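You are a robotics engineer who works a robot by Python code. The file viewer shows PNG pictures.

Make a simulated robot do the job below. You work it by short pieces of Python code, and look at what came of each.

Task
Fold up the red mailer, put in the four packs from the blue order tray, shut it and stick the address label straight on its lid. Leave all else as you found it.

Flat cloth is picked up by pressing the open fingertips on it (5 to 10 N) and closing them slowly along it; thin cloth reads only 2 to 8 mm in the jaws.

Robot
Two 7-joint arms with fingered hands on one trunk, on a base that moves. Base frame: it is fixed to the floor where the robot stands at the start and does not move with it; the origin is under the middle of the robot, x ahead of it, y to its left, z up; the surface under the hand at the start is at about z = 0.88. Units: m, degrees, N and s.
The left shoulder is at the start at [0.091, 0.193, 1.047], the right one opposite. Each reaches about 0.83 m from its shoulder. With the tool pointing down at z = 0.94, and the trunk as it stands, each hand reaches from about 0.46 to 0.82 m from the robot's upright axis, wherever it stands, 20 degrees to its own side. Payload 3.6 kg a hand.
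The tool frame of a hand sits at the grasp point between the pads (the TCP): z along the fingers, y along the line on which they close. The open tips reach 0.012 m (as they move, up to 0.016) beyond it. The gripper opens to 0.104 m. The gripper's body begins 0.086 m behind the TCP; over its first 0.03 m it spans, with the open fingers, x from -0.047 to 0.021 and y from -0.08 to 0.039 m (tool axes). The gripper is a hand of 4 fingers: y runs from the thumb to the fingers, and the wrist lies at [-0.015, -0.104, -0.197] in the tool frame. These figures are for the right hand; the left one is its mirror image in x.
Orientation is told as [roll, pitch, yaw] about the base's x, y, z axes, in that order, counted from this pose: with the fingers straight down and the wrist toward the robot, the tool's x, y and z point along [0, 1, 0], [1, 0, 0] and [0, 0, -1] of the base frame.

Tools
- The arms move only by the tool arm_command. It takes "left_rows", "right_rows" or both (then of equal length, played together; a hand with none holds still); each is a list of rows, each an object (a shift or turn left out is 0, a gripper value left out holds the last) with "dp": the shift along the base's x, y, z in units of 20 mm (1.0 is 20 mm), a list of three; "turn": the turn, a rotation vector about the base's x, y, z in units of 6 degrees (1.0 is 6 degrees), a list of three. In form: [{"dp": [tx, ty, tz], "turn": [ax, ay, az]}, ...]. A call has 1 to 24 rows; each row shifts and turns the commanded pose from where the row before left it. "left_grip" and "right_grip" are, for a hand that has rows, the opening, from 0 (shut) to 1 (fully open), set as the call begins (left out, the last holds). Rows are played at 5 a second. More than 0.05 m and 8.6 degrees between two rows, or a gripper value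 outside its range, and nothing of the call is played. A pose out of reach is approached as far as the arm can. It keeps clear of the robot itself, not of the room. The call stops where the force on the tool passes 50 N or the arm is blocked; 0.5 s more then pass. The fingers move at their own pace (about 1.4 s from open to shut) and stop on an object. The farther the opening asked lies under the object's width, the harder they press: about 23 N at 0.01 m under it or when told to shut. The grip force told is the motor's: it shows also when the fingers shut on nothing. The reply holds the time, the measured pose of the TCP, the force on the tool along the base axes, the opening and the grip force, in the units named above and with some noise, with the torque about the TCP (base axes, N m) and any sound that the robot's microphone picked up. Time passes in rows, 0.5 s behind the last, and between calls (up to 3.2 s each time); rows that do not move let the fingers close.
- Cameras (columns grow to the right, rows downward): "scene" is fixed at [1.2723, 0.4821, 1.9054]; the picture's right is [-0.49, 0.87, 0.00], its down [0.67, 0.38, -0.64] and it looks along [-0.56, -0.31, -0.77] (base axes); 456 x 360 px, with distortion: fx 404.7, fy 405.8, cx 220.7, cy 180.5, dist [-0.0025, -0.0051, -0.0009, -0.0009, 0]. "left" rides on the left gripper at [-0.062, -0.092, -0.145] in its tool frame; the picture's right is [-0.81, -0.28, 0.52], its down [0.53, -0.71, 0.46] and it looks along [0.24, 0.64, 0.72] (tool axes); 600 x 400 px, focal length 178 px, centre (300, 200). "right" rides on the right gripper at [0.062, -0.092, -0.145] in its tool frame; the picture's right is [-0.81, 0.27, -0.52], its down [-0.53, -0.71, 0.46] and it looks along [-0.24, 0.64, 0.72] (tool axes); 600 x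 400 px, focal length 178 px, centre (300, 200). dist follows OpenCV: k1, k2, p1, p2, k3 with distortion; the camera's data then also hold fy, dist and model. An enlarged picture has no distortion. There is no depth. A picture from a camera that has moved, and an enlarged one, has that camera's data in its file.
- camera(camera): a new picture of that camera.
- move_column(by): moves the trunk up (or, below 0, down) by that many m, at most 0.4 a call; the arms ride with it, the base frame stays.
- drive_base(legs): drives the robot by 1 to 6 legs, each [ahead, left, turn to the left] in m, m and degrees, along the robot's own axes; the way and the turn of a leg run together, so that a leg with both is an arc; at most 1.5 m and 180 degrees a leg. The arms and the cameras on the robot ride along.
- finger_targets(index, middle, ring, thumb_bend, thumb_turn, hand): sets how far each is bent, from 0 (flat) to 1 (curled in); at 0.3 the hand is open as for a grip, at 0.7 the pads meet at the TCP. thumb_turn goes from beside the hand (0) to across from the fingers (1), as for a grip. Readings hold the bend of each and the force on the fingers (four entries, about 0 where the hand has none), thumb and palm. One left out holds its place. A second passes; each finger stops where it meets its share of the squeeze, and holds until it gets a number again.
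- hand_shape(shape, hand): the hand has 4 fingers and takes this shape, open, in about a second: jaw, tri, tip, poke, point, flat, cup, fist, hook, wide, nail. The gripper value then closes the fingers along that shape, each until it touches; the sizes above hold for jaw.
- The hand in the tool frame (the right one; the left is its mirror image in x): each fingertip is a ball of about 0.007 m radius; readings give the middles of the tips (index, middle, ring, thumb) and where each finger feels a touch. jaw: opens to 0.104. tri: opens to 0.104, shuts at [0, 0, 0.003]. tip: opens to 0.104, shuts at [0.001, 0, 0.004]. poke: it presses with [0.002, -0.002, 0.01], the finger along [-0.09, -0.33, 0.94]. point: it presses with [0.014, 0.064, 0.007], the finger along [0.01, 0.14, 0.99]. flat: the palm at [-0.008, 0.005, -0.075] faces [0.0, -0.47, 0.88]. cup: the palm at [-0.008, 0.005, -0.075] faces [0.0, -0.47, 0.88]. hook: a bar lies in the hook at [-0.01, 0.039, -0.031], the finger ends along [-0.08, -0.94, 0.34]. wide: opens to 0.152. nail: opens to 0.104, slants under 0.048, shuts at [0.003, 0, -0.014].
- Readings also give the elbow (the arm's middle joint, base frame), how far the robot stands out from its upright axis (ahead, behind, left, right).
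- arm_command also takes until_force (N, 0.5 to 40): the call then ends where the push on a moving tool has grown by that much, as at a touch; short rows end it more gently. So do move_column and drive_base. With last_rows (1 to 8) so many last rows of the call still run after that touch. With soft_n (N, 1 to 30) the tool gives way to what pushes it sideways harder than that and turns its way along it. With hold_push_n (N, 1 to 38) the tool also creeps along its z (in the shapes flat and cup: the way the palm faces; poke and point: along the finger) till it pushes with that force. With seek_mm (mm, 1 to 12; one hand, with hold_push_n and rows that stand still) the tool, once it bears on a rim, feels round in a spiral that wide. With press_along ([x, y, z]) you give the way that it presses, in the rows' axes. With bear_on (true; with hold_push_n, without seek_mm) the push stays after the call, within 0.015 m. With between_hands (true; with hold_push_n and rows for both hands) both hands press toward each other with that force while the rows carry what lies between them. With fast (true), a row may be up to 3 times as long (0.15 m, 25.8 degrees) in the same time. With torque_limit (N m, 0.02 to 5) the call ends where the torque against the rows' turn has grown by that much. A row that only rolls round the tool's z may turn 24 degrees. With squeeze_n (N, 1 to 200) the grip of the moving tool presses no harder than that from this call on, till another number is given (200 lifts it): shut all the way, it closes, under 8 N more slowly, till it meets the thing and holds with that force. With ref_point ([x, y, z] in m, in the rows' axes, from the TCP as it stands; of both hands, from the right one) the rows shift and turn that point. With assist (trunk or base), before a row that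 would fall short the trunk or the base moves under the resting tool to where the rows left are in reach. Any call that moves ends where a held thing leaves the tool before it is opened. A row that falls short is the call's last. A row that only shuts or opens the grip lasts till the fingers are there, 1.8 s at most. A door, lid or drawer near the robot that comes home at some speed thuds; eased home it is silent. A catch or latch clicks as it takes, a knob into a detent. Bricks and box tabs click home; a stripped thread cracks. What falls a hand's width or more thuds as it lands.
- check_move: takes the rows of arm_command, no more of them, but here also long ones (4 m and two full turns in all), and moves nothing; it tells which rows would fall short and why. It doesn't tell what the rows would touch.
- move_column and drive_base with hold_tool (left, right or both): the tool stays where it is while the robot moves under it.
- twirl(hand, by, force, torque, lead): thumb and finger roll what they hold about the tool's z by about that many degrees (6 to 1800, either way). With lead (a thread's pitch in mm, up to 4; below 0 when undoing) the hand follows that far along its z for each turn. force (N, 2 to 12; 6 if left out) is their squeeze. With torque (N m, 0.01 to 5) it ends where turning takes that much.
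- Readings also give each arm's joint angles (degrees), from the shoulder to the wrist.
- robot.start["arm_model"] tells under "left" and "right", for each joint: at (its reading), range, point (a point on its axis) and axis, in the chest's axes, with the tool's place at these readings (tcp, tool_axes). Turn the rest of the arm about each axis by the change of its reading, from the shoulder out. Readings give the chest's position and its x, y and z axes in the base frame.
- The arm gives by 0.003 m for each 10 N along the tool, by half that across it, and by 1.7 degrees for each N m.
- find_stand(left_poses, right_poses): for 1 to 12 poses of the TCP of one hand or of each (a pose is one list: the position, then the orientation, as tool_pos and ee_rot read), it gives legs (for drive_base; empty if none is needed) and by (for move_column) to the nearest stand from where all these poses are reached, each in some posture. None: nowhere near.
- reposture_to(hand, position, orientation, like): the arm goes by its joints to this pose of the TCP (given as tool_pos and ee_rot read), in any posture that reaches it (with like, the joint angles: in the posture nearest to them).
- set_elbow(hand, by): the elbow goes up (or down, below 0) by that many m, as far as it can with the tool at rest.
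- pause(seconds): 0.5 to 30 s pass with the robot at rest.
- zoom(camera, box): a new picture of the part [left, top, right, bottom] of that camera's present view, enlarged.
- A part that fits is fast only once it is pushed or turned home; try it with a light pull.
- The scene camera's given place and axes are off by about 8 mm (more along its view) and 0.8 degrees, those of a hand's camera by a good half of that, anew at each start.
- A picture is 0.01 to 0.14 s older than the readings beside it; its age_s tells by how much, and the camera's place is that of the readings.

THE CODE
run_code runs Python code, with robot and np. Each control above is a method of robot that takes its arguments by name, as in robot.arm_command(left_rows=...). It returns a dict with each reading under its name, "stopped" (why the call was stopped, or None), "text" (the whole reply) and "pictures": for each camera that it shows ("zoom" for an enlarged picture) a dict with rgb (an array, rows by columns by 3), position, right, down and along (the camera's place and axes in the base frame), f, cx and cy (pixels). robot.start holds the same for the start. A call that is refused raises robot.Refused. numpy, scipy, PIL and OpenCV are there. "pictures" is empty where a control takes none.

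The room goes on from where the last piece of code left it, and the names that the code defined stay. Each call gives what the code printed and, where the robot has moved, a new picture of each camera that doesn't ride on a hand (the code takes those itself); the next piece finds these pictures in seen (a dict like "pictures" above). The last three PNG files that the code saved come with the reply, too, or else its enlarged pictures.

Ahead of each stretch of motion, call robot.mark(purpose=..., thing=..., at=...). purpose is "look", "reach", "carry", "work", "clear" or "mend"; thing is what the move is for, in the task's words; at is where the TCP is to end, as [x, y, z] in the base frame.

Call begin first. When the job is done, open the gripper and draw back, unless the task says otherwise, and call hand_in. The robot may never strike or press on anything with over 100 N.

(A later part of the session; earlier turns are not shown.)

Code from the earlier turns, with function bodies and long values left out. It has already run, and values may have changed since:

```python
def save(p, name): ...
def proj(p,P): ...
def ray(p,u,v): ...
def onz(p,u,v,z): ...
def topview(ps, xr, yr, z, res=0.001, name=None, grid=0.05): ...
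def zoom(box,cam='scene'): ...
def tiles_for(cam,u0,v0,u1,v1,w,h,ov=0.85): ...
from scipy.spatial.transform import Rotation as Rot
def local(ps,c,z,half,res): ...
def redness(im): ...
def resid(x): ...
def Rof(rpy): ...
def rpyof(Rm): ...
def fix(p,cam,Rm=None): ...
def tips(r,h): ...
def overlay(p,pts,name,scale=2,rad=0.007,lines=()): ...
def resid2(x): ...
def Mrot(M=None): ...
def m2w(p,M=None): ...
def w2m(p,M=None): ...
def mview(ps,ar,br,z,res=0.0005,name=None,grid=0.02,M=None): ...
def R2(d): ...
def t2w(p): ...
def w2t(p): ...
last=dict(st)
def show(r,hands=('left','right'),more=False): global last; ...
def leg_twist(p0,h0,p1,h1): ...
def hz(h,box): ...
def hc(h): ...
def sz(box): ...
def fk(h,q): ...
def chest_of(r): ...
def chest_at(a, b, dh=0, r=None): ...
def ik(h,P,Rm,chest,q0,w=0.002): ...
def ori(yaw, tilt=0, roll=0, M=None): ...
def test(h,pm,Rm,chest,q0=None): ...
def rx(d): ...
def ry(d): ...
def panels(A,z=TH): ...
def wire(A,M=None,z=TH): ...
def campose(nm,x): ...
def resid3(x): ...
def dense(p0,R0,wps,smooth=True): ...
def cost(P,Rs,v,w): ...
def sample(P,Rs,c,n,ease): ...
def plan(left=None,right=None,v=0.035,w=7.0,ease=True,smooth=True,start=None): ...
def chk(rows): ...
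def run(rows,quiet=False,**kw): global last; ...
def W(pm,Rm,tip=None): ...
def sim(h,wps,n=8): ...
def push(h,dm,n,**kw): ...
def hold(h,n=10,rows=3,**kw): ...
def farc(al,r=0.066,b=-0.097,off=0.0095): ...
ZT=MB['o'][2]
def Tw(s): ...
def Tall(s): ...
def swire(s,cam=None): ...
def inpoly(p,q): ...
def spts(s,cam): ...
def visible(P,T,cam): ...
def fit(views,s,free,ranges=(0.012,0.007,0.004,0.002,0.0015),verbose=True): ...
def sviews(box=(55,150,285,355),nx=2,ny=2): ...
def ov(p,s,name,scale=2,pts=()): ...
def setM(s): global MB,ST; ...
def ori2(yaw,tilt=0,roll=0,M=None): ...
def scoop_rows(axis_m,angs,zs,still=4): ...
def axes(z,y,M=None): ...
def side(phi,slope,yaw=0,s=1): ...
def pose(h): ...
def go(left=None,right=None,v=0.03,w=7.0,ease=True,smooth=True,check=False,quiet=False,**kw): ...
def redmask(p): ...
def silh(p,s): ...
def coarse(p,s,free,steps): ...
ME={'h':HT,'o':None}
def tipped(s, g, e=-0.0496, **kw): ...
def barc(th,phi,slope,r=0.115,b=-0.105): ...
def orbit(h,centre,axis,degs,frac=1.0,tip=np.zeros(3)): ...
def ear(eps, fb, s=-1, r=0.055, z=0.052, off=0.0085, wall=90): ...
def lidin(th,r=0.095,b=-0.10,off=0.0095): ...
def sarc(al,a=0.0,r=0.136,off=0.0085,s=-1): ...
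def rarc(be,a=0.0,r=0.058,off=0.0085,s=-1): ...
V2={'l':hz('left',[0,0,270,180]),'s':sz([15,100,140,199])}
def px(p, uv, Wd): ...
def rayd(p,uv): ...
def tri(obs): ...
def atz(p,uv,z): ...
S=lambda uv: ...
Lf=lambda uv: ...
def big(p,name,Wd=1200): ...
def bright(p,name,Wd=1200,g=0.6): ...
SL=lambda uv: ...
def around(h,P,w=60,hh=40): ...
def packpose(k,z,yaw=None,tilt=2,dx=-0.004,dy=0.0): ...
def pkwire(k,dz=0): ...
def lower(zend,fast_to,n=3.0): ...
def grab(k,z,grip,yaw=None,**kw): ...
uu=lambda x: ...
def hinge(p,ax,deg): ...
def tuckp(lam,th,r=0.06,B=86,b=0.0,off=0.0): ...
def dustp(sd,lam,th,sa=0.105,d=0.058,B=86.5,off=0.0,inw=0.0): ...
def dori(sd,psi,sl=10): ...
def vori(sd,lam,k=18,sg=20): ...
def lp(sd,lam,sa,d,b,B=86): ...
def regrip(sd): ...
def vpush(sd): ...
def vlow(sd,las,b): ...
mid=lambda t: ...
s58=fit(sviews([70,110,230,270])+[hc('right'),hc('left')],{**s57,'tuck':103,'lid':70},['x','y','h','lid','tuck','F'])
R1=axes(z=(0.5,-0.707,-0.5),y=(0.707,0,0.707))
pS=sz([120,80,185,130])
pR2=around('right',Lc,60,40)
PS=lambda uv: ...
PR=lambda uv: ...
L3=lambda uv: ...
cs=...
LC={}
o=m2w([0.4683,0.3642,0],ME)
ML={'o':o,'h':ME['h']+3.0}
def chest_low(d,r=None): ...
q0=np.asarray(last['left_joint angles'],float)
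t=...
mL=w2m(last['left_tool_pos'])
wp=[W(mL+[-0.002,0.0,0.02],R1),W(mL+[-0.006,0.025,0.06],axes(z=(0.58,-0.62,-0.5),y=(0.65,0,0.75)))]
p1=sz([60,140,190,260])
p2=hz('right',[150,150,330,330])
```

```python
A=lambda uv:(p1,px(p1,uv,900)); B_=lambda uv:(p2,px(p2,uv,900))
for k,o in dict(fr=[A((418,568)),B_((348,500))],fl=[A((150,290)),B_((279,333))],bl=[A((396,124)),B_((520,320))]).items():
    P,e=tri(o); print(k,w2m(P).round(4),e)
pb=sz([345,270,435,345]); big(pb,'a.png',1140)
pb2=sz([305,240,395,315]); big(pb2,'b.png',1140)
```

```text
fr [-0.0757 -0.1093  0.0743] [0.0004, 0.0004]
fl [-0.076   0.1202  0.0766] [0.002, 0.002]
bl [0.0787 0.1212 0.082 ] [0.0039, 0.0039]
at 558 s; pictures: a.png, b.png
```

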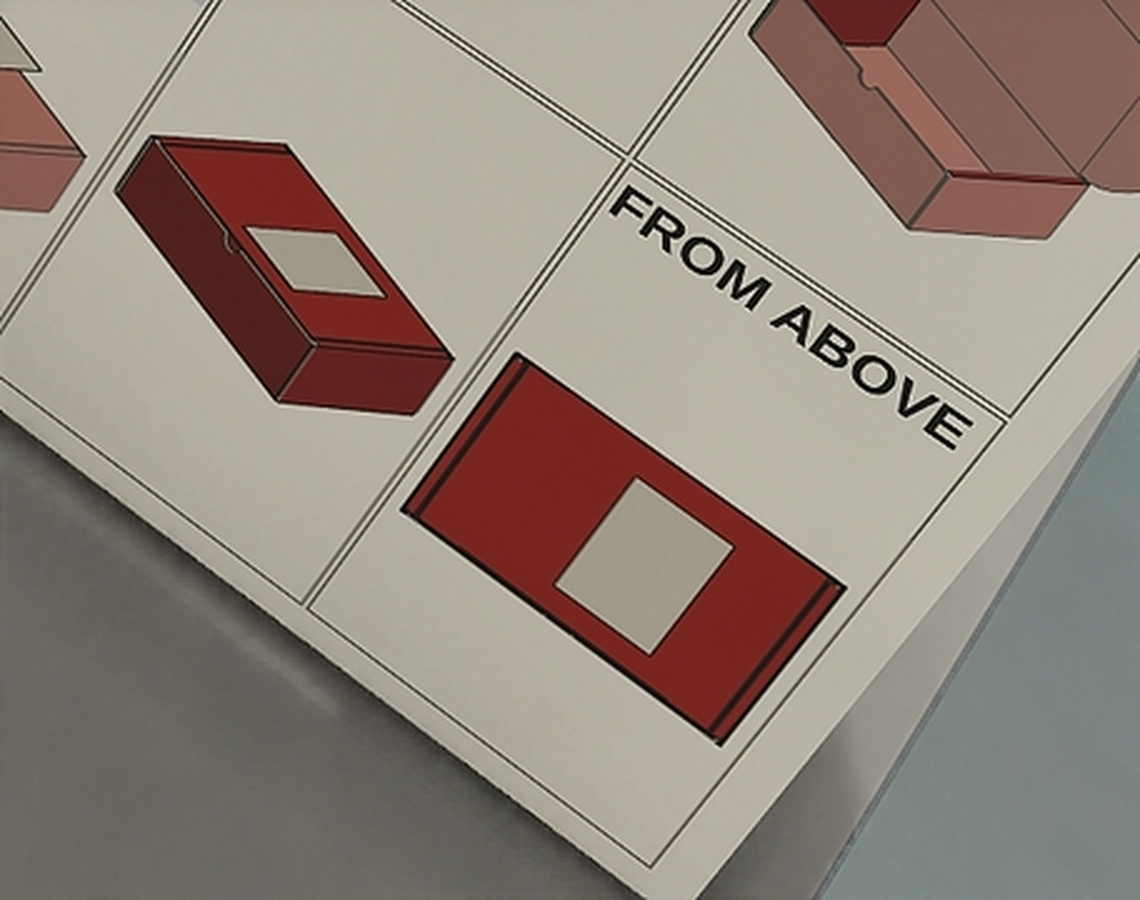

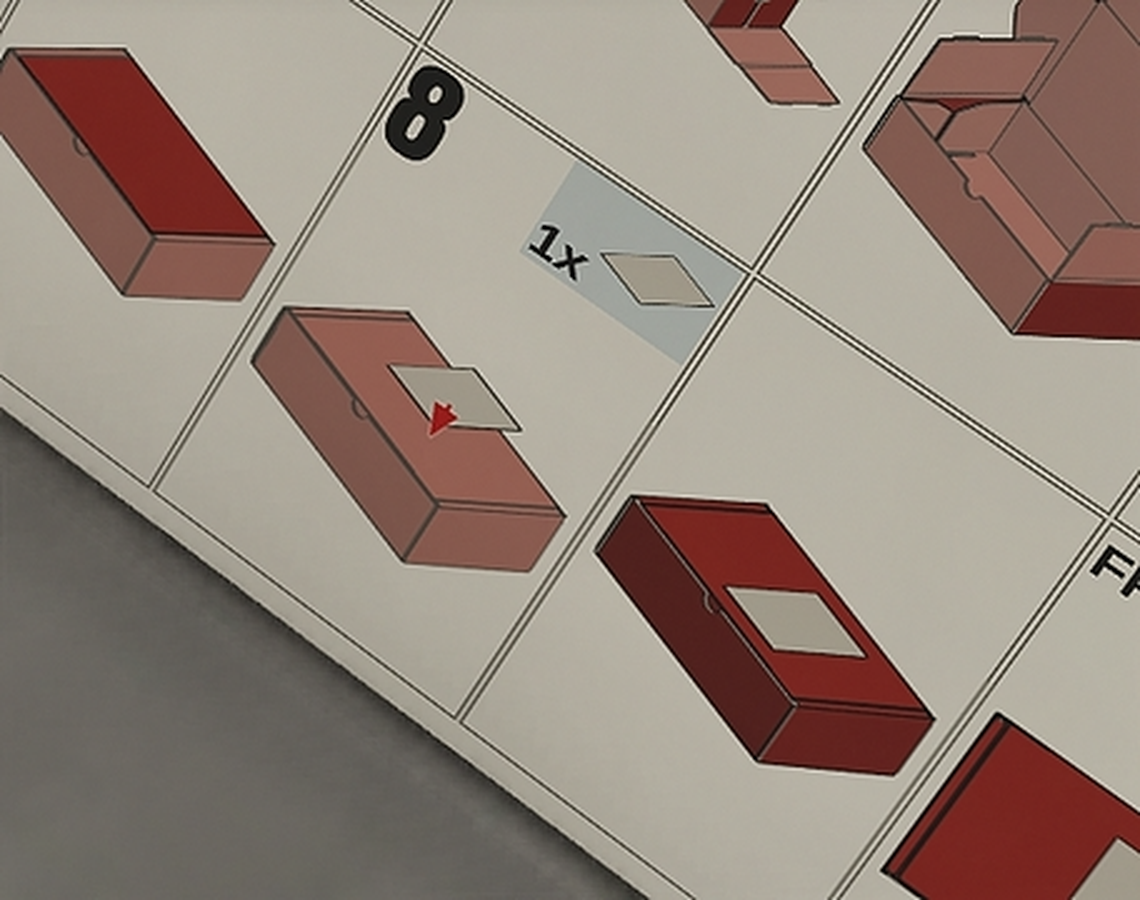

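```python
setM({**s58,'lid':92,'tuck':88,'dR':90,'dL':90})
TL=63
RLb=ori(0,TL,0,ML)
pre=m2w([-0.06,0,0.152],ML); print(w2m(pre))
p0,R0=pose('left')
from scipy.spatial.transform import Slerp
sl=Slerp([0,1],Rot.from_matrix([R0,RLb]))
wp=[W([-0.05,0.12,0.158],sl(0.3).as_matrix()),W([0.06,0.225,0.165],sl(0.75).as_matrix()),(pre,RLb)]
sim('left',wp)
rows=plan(left=wp,v=0.035); chk(rows)
```

```text
[0.21272637 0.28145902 0.152     ]
[-0.094  0.046  0.131] [ 58  53 -86 131 121  48 -53] 0.000 0.0 el [-0.35  0.45  0.2 ] wr [-0.27  0.18  0.15]
[-0.072  0.088  0.15 ] [ 60  57 -84 133 126  52 -58] 0.000 0.0 el [-0.36  0.47  0.22] wr [-0.26  0.2   0.17]
[-0.044  0.128  0.159] [ 62  60 -82 132 129  54 -61] 0.000 0.0 el [-0.36  0.48  0.24] wr [-0.25  0.22  0.17]
[-0.01   0.167  0.162] [ 64  61 -80 128 131  55 -62] 0.000 0.0 el [-0.36  0.48  0.25] wr [-0.22  0.24  0.18]
[0.028 0.203 0.164] [ 66  60 -79 122 132  56 -63] 0.000 0.0 el [-0.35  0.48  0.25] wr [-0.19  0.25  0.18]
[0.069 0.23  0.165] [ 68  57 -78 113 133  56 -65] 0.000 0.0 el [-0.33  0.47  0.25] wr [-0.15  0.26  0.17]
[0.113 0.252 0.163] [ 71  53 -77 103 133  53 -64] 0.000 0.0 el [-0.31  0.46  0.24] wr [-0.11  0.27  0.17]
[0.161 0.269 0.158] [ 74  47 -77  90 131  49 -62] 0.000 0.0 el [-0.29  0.43  0.24] wr [-0.06  0.27  0.16]
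[0.213 0.281 0.152] [ 77  38 -77  74 127  46 -58] 0.000 0.0 el [-0.26  0.4   0.23] wr [-0.01  0.27  0.15]
check(13 rows): every row is in reach
left fingertips at the last pose, as now bent (base frame): [[0.477, -0.332, 1.058], [0.474, -0.349, 1.058], [0.474, -0.366, 1.06], [0.503, -0.343, 1.004]]
at 558 s; pictures: scene
```

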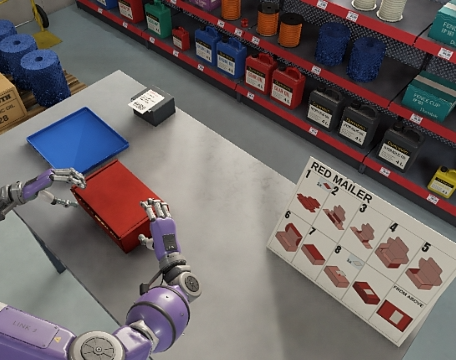

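```python
grasp=m2w([0.012,0,0.079],ML)
robot.mark(purpose='reach',thing='address label',at=grasp.tolist())
r=go(left=wp,v=0.035,left_grip=0.35)
last=robot.move_column(by=-0.07,hold_tool='right'); show(last,more=True)
print('ML',w2m(last['left_tool_pos'],ML).round(4), (Mrot(ML).T@Rof(last['left_ee_rot'])).round(3))
pl=around('left',m2w([0.01,0,0.077],ML),150,100); big(pl,'a.png',1200)
ps=sz([90,75,190,154]); big(ps,'b.png',1140)
pr=around('right',m2w([-0.02,0,0.077],ML),72,48); big(pr,'c.png',1200)
```

```text
t=560.9 stop=None
 left M[0.2132 0.2827 0.1515] rpy[  0.3 -63.  168.9] F[-0.3 -0.1 -0.8] w0.0356 ff[0.0, 0.1, 0.0, 0.0, 0.0, 0.1] j[ 76  38 -77  73 127  46 -58] el[-0.26  0.4   0.23]
  left joints allow a turn about the tool's z of: [310.0, -310.0]
t=562.7 stop=None
 left M[0.212  0.284  0.0814] rpy[  0.4 -62.6 168.7] F[-1.1 -0.4 -0.1] w0.0356 ff[0.1, 0.1, 0.0, 0.0, 0.0, 0.1] j[ 64  33 -43  82 123  34 -80] el[-0.28  0.38  0.09]
 right M[-0.0194 -0.1603  0.1447] rpy[  45.6  -52.4 -163.4] F[-0.7 -0.6 -1. ] w0.0764 ff[0.0, 0.0, 0.1, 0.0, 0.0, 0.0] j[ 92  77 -87  96  20  53  81] el[-0.33 -0.46  0.25]
 base [1.2625, -0.3064, 165.3] chest [1.2093, -0.2955, 1.1824] [-0.4502, 0.1164, 0.8853] trunk [-0.406, 0.13] out [0.76, 0.26, 0.426, 0.554]
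ML [-0.0605  0.0026  0.0814] [[-0.004  0.46   0.888]
 [ 1.    -0.001  0.005]
 [ 0.003  0.888 -0.46 ]]
at 563 s; pictures: scene, a.png, b.png, c.png
```

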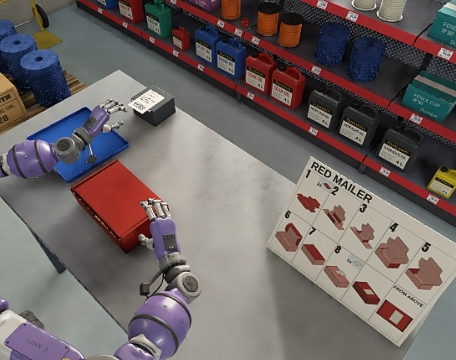

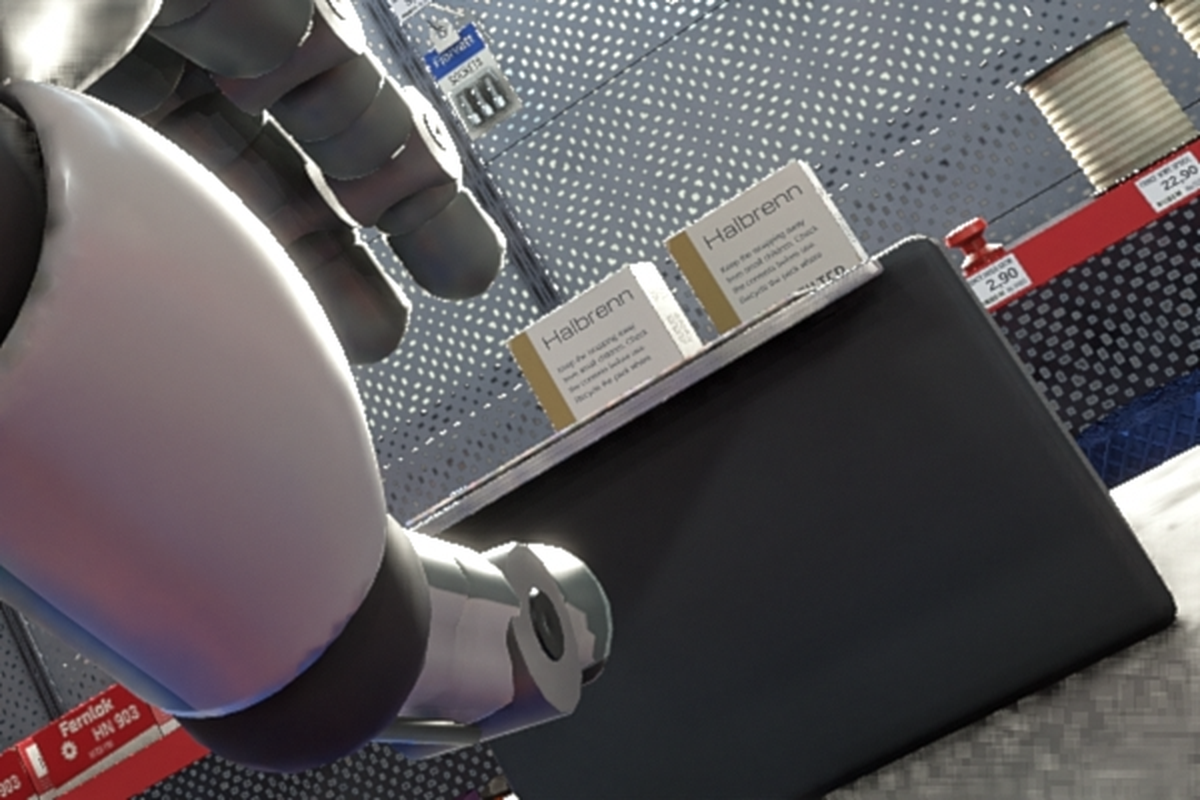

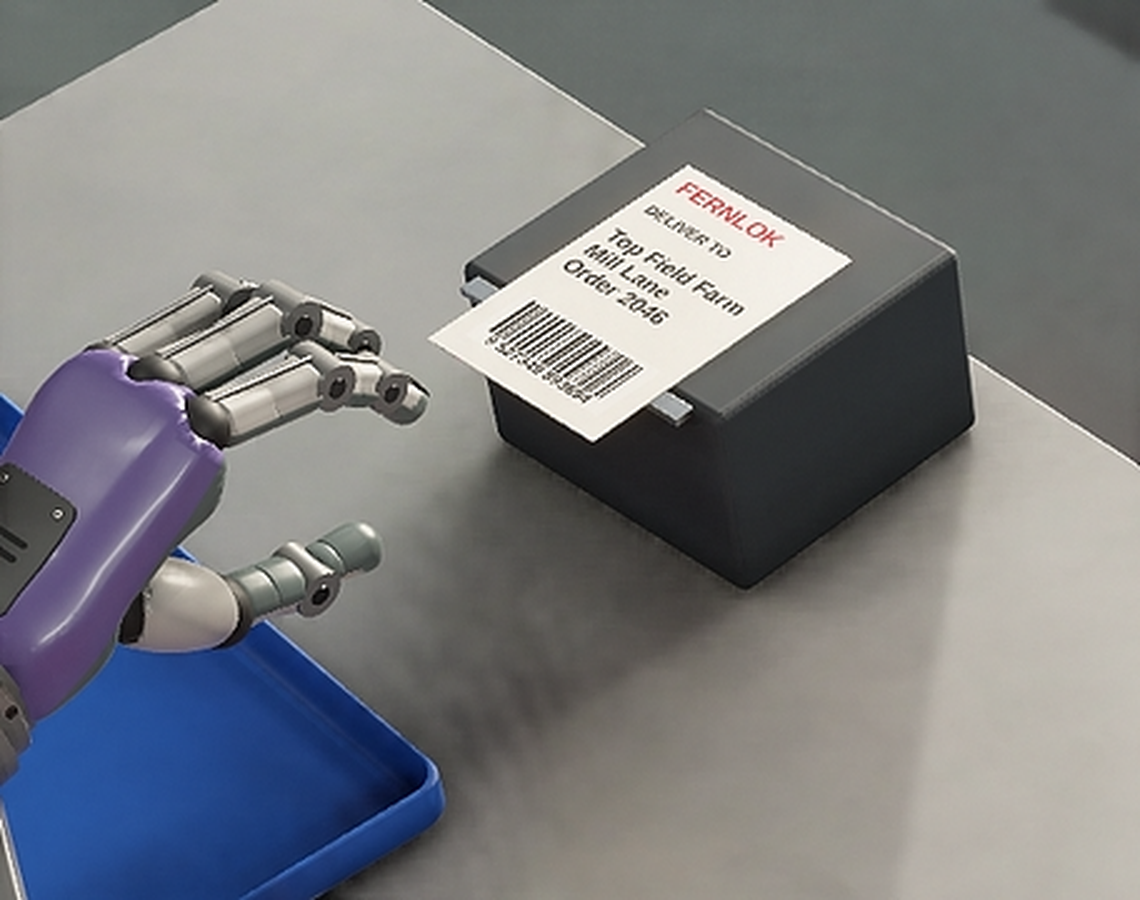

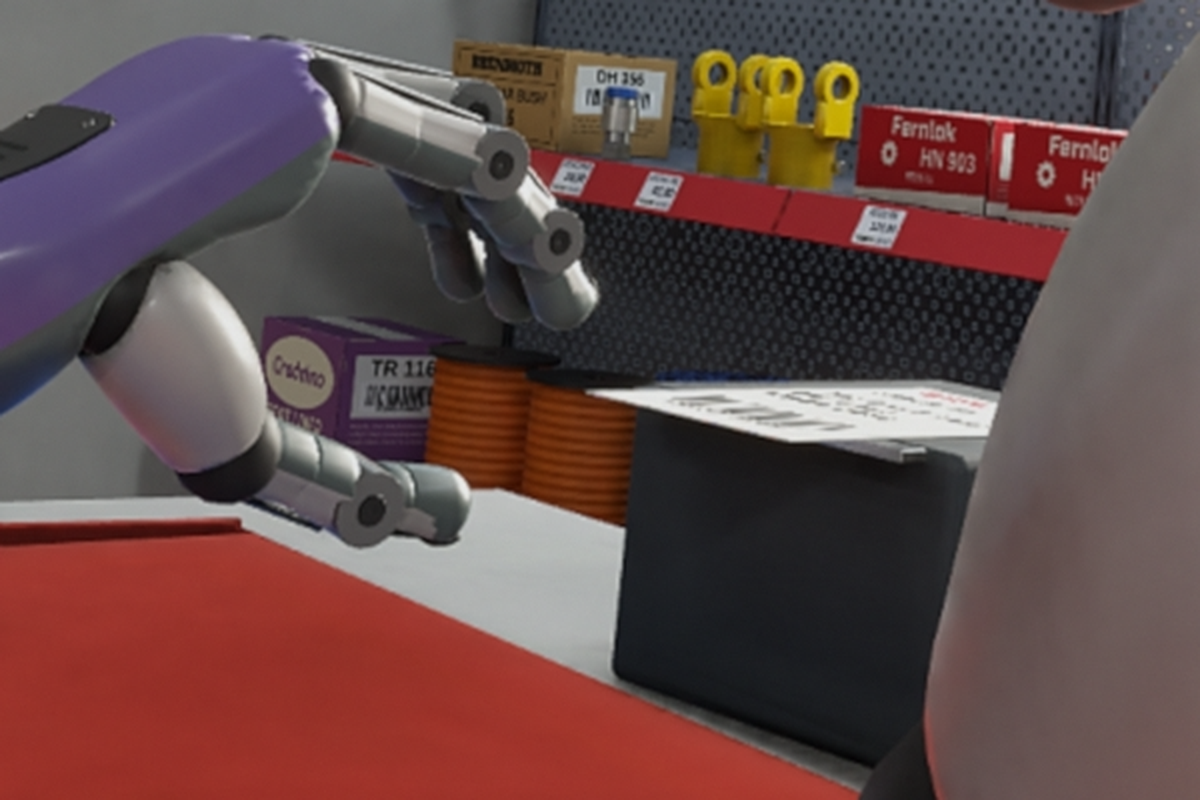

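```python
print(w2m(pl['position'],ML))
lab=[m2w([0,0.0375,0.077],ML),m2w([0,-0.0375,0.077],ML),m2w([0.115,-0.0375,0.077],ML),m2w([0.115,0.0375,0.077],ML)]
T=list(tips(last,'left'))
for p,Wd in ((pl,1200),(ps,1140),(pr,1200)):
    k=Wd/np.asarray(p['rgb']).shape[1]
    print([ (proj(p,P)[0]*k).round().tolist() for P in lab+T])
Lq=lambda uv:(pl,px(pl,uv,1200)); Sq=lambda uv:(ps,px(ps,uv,1140)); Rq=lambda uv:(pr,px(pr,uv,1200))
for k,o in dict(nr=[Sq((594,442)),Rq((787,442))],nl=[Sq((428,338)),Rq((587,392))],bar=[Sq((680,424)),Rq((903,456)),Lq((878,266))],foot=[Sq((748,589)),Lq((1176,617))],thumb=[Sq((360,546)),Rq((445,503))],index=[Sq((408,402)),Rq((562,297)),Lq((458,253))]).items():
    P,e=tri(o); print(k,w2m(P,ML).round(4),e)
print(w2m(np.array(T),ML).round(4))
```

```text
[-0.23109684 -0.06187168  0.07002168]
[[409.0, 516.0], [789.0, 290.0], [842.0, 277.0], [576.0, 433.0], [442.0, 272.0], [347.0, 332.0], [223.0, 380.0], [517.0, 642.0]]
[[434.0, 336.0], [598.0, 436.0], [859.0, 254.0], [696.0, 161.0], [400.0, 402.0], [363.0, 380.0], [311.0, 353.0], [353.0, 545.0]]
[[581.0, 384.0], [781.0, 431.0], [1125.0, 424.0], [920.0, 382.0], [542.0, 300.0], [498.0, 290.0], [440.0, 267.0], [414.0, 503.0]]
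nr [-0.0001 -0.0376  0.0751] [0.0015, 0.0015]
nl [0.0008 0.039  0.0752] [0.002, 0.002]
bar [ 0.0241 -0.0502  0.0736] [0.0014, 0.0016, 0.0004]
foot [ 0.0318 -0.0585  0.0025] [0.0004, 0.0004]
thumb [-0.0668 -0.0009  0.0574] [0.0024, 0.0024]
index [-0.0433 -0.0064  0.1029] [0.0009, 0.0011, 0.0003]
[[-0.0449 -0.0032  0.1016]
 [-0.0453  0.0131  0.1017]
 [-0.0491  0.0317  0.1048]
 [-0.0691  0.0033  0.0564]]
at 563 s; pictures: none, as the robot has not moved
```

```python
grasp=m2w([0.0095,0.002,0.078],ML)
sim('left',[(grasp,RLb)],n=3)
robot.mark(purpose='reach',thing='address label',at=grasp.tolist())
r=go(left=[(grasp,RLb)],v=0.016,check=True,left_grip=0.28)
print(w2m(tips(last,'left'),ML).round(4))
pl=around('left',m2w([0.01,0,0.077],ML),150,100); big(pl,'a.png',1200)
ps=sz([105,78,185,141]); big(ps,'b.png',1140)
pr=around('right',m2w([0.01,0,0.077],ML),54,36); big(pr,'c.png',1200)
```

```text
[0.212 0.284 0.081] [ 64  34 -43  82 123  33 -80] 0.000 0.0 el [-0.28  0.38  0.09] wr [-0.01  0.27  0.08]
[0.235 0.286 0.08 ] [ 67  31 -43  75 119  30 -75] 0.000 0.0 el [-0.26  0.37  0.09] wr [0.01 0.28 0.08]
[0.258 0.288 0.079] [ 71  27 -43  66 113  27 -69] 0.000 0.0 el [-0.24  0.35  0.1 ] wr [0.03 0.28 0.08]
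[0.282 0.291 0.078] [ 76  24 -45  57 104  25 -59] 0.000 0.0 el [-0.22  0.34  0.11] wr [0.06 0.28 0.07]
t=564.4 stop=None
 left M[0.284  0.2888 0.0782] rpy[ -0.4 -63.  169.5] F[-0.   1.  -0.7] w0.0308 ff[0.0, 0.0, 0.0, 0.0, 0.0, 0.0] j[ 76  23 -44  56 103  25 -60] el[-0.22  0.33  0.11]
  left joints allow a turn about the tool's z of: [130.0, -140.0]
[[ 0.0238 -0.0058  0.0955]
 [ 0.024   0.0105  0.0956]
 [ 0.022   0.0284  0.0979]
 [ 0.0037 -0.0004  0.0565]]
at 564 s; pictures: scene, a.png, b.png, c.png
```

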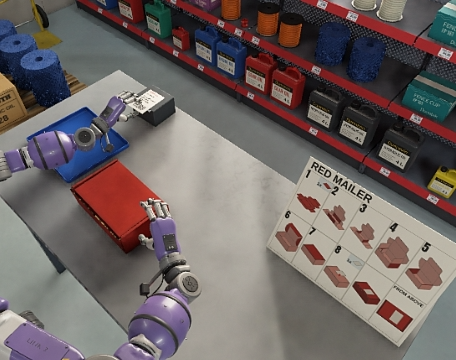

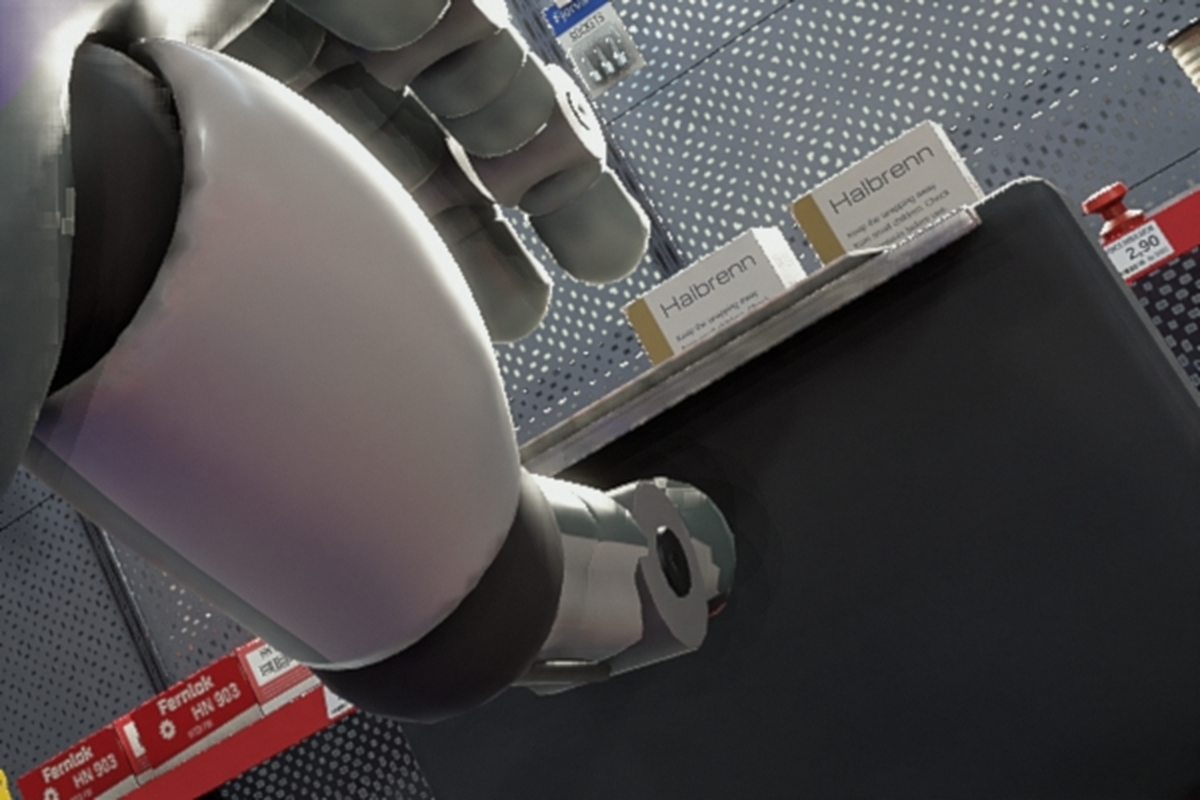

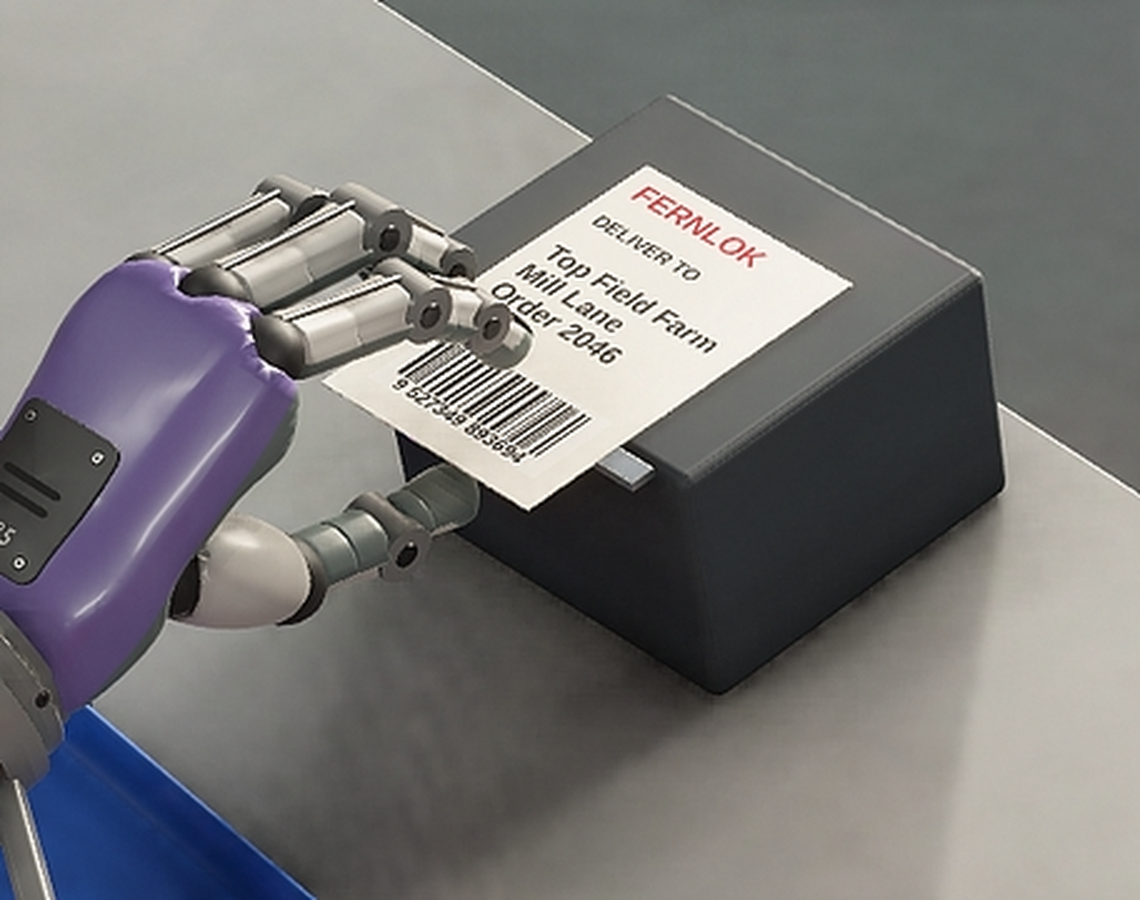

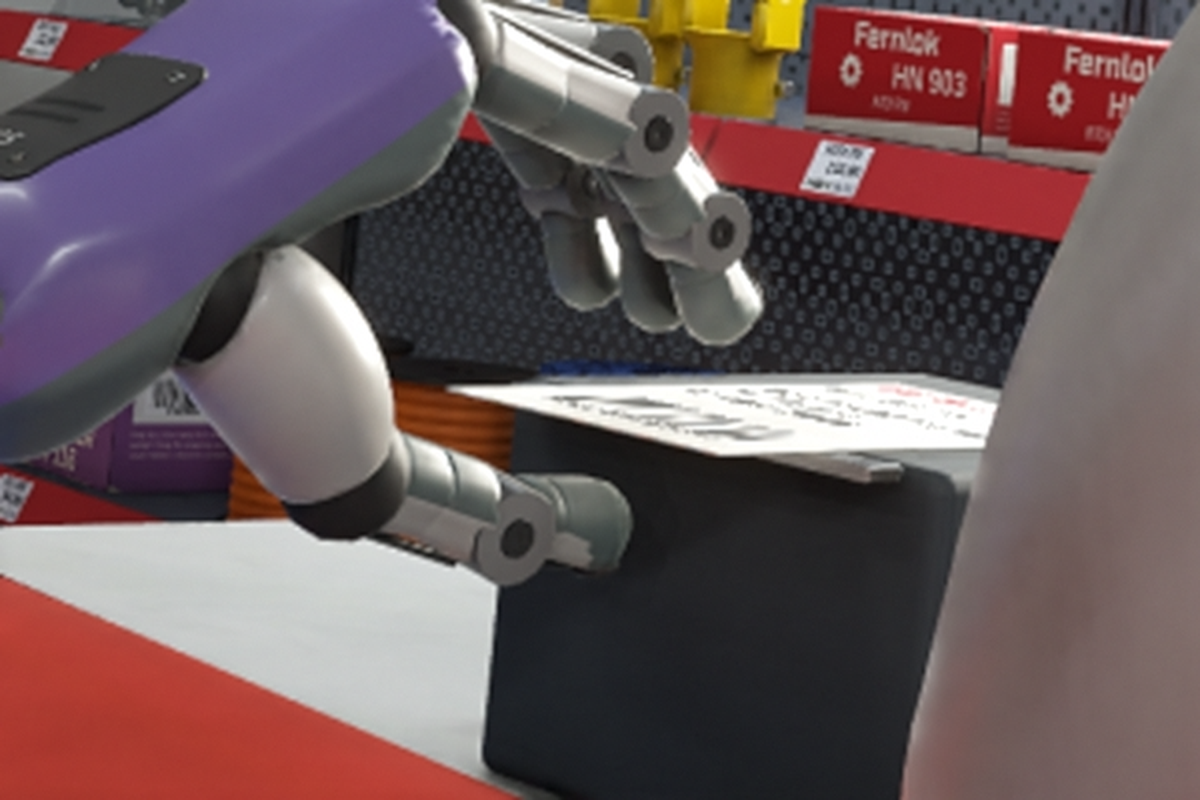

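```python
r=show(robot.arm_command(left_rows=[{}],left_grip=0.0,squeeze_n=7),['left'])
print(w2m(tips(last,'left'),ML).round(4),last['left_touch'],last['left_grasp_force'])
pl=around('left',m2w([0.01,0,0.077],ML),150,100); big(pl,'a.png',1200)
ps=sz([105,78,185,141]); big(ps,'b.png',1140)
pr=around('right',m2w([0.01,0,0.077],ML),54,36); big(pr,'c.png',1200)
```

```text
t=566.1 stop=None
 left M[0.2826 0.2896 0.0786] rpy[ -0.3 -63.1 169.4] F[ 0.4 -0.3  1. ] w0.0000 ff[3.0, 0.8, 3.9, 0.1, 6.5, 0.1] j[ 76  23 -44  56 103  25 -60] el[-0.22  0.33  0.11]
  left joints allow a turn about the tool's z of: [130.0, -140.0]
[[ 0.0147 -0.0057  0.0799]
 [ 0.0151  0.0107  0.0808]
 [ 0.0129  0.0296  0.0803]
 [ 0.0083  0.0002  0.0685]] [[-0.0061, -0.0012, 0.006], [0.0108, -0.0007, 0.0061], [0.0289, -0.0016, 0.0046], [-0.0011, -0.0084, -0.0063]] 7.0
at 566 s; pictures: scene, a.png, b.png, c.png
```

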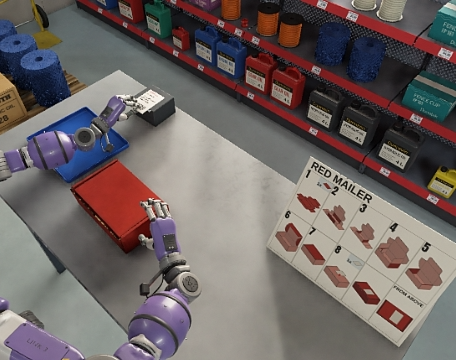

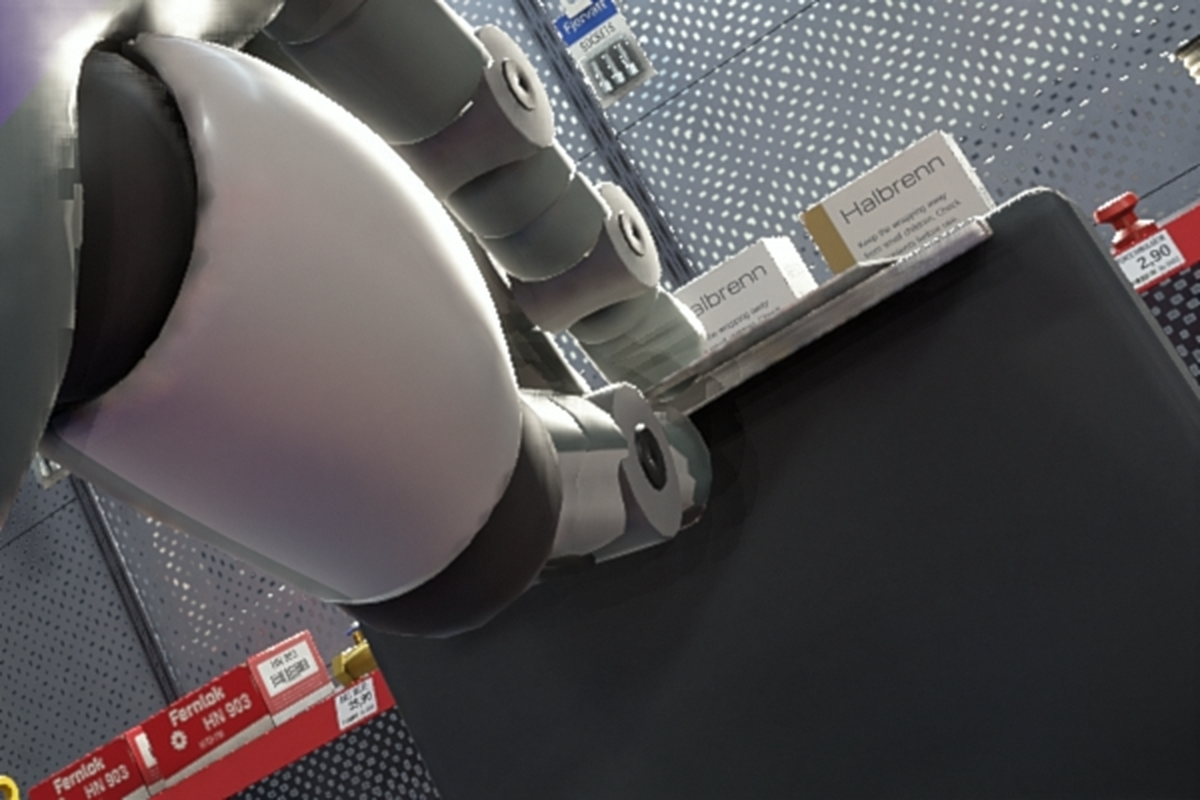

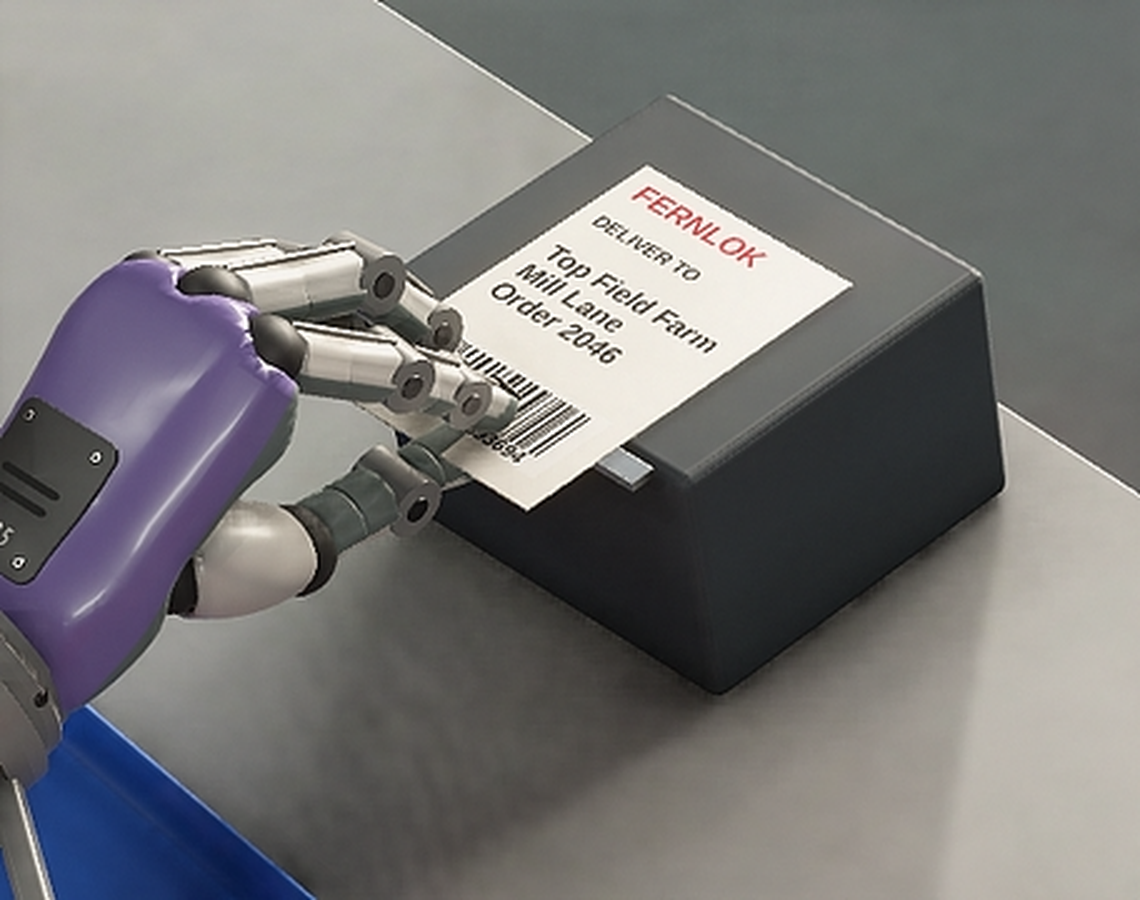

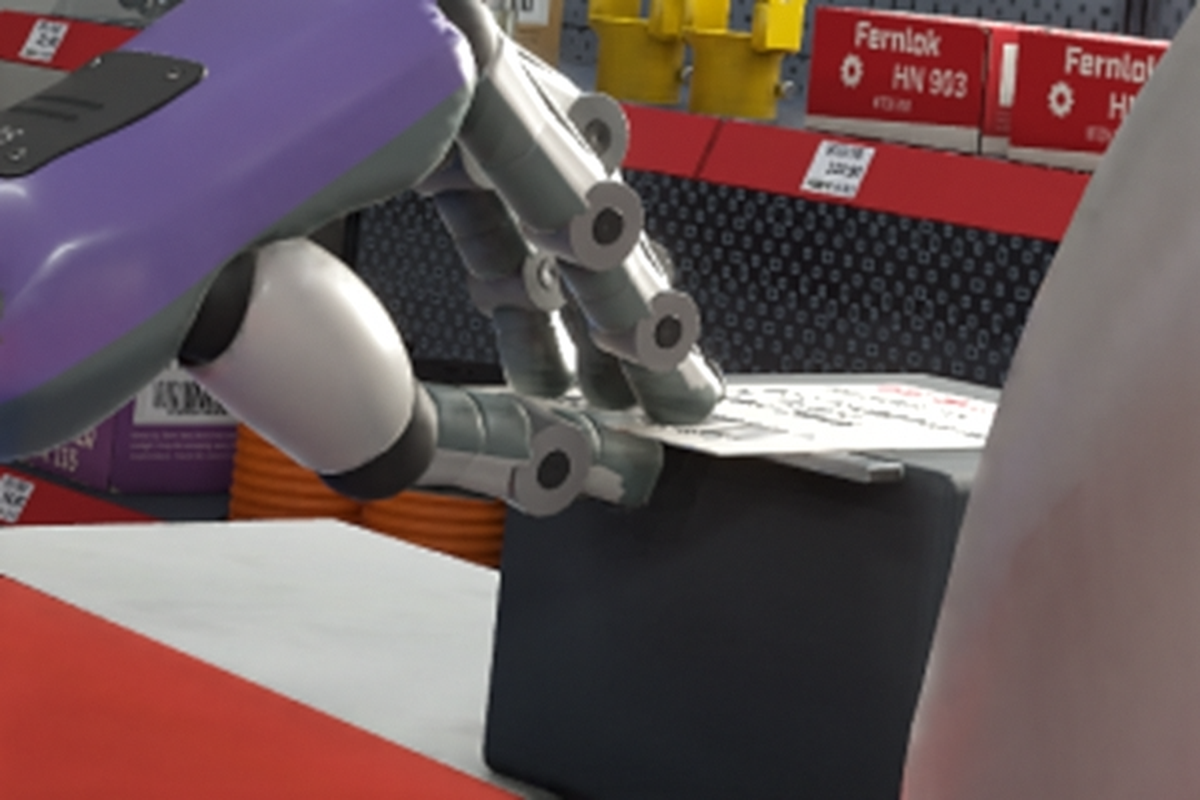

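```python
robot.mark(purpose='carry',thing='address label',at=W([-0.045,-0.0194,0.11],ori(0,TL))[0].tolist())
r=go(left=[(m2w([0.005,0.002,0.092],ML),RLb)],v=0.003,ease=False,until_force=6)
print(w2m(tips(last,'left'),ML).round(4),last['left_touch'],last['left_grasp_force'])
pl=around('left',m2w([0.01,0,0.085],ML),150,100); big(pl,'a.png',1200)
ps=sz([105,75,185,138]); big(ps,'b.png',1140)
pr=around('right',m2w([0.02,0,0.085],ML),54,36); big(pr,'c.png',1200)
```

```text
t=567.6 stop=None
 left M[0.2774 0.2883 0.0934] rpy[ -0.2 -63.2 168.8] F[ 0.6 -0.2  0. ] w0.0000 ff[4.9, 1.2, 1.4, 0.0, 6.8, 0.0] j[ 74  25 -42  61 109  24 -66] el[-0.23  0.35  0.11]
  left joints allow a turn about the tool's z of: [310.0, -320.0]
[[ 0.0094 -0.0064  0.0947]
 [ 0.0098  0.0117  0.0944]
 [ 0.0047  0.0287  0.0932]
 [ 0.0037 -0.0001  0.0845]] [[-0.0061, -0.0006, 0.0051], [0.0106, -0.0027, 0.0051], [0.0278, -0.0047, 0.0023], [0.0005, -0.0054, -0.002]] 7.1
at 568 s; pictures: scene, a.png, b.png, c.png
```

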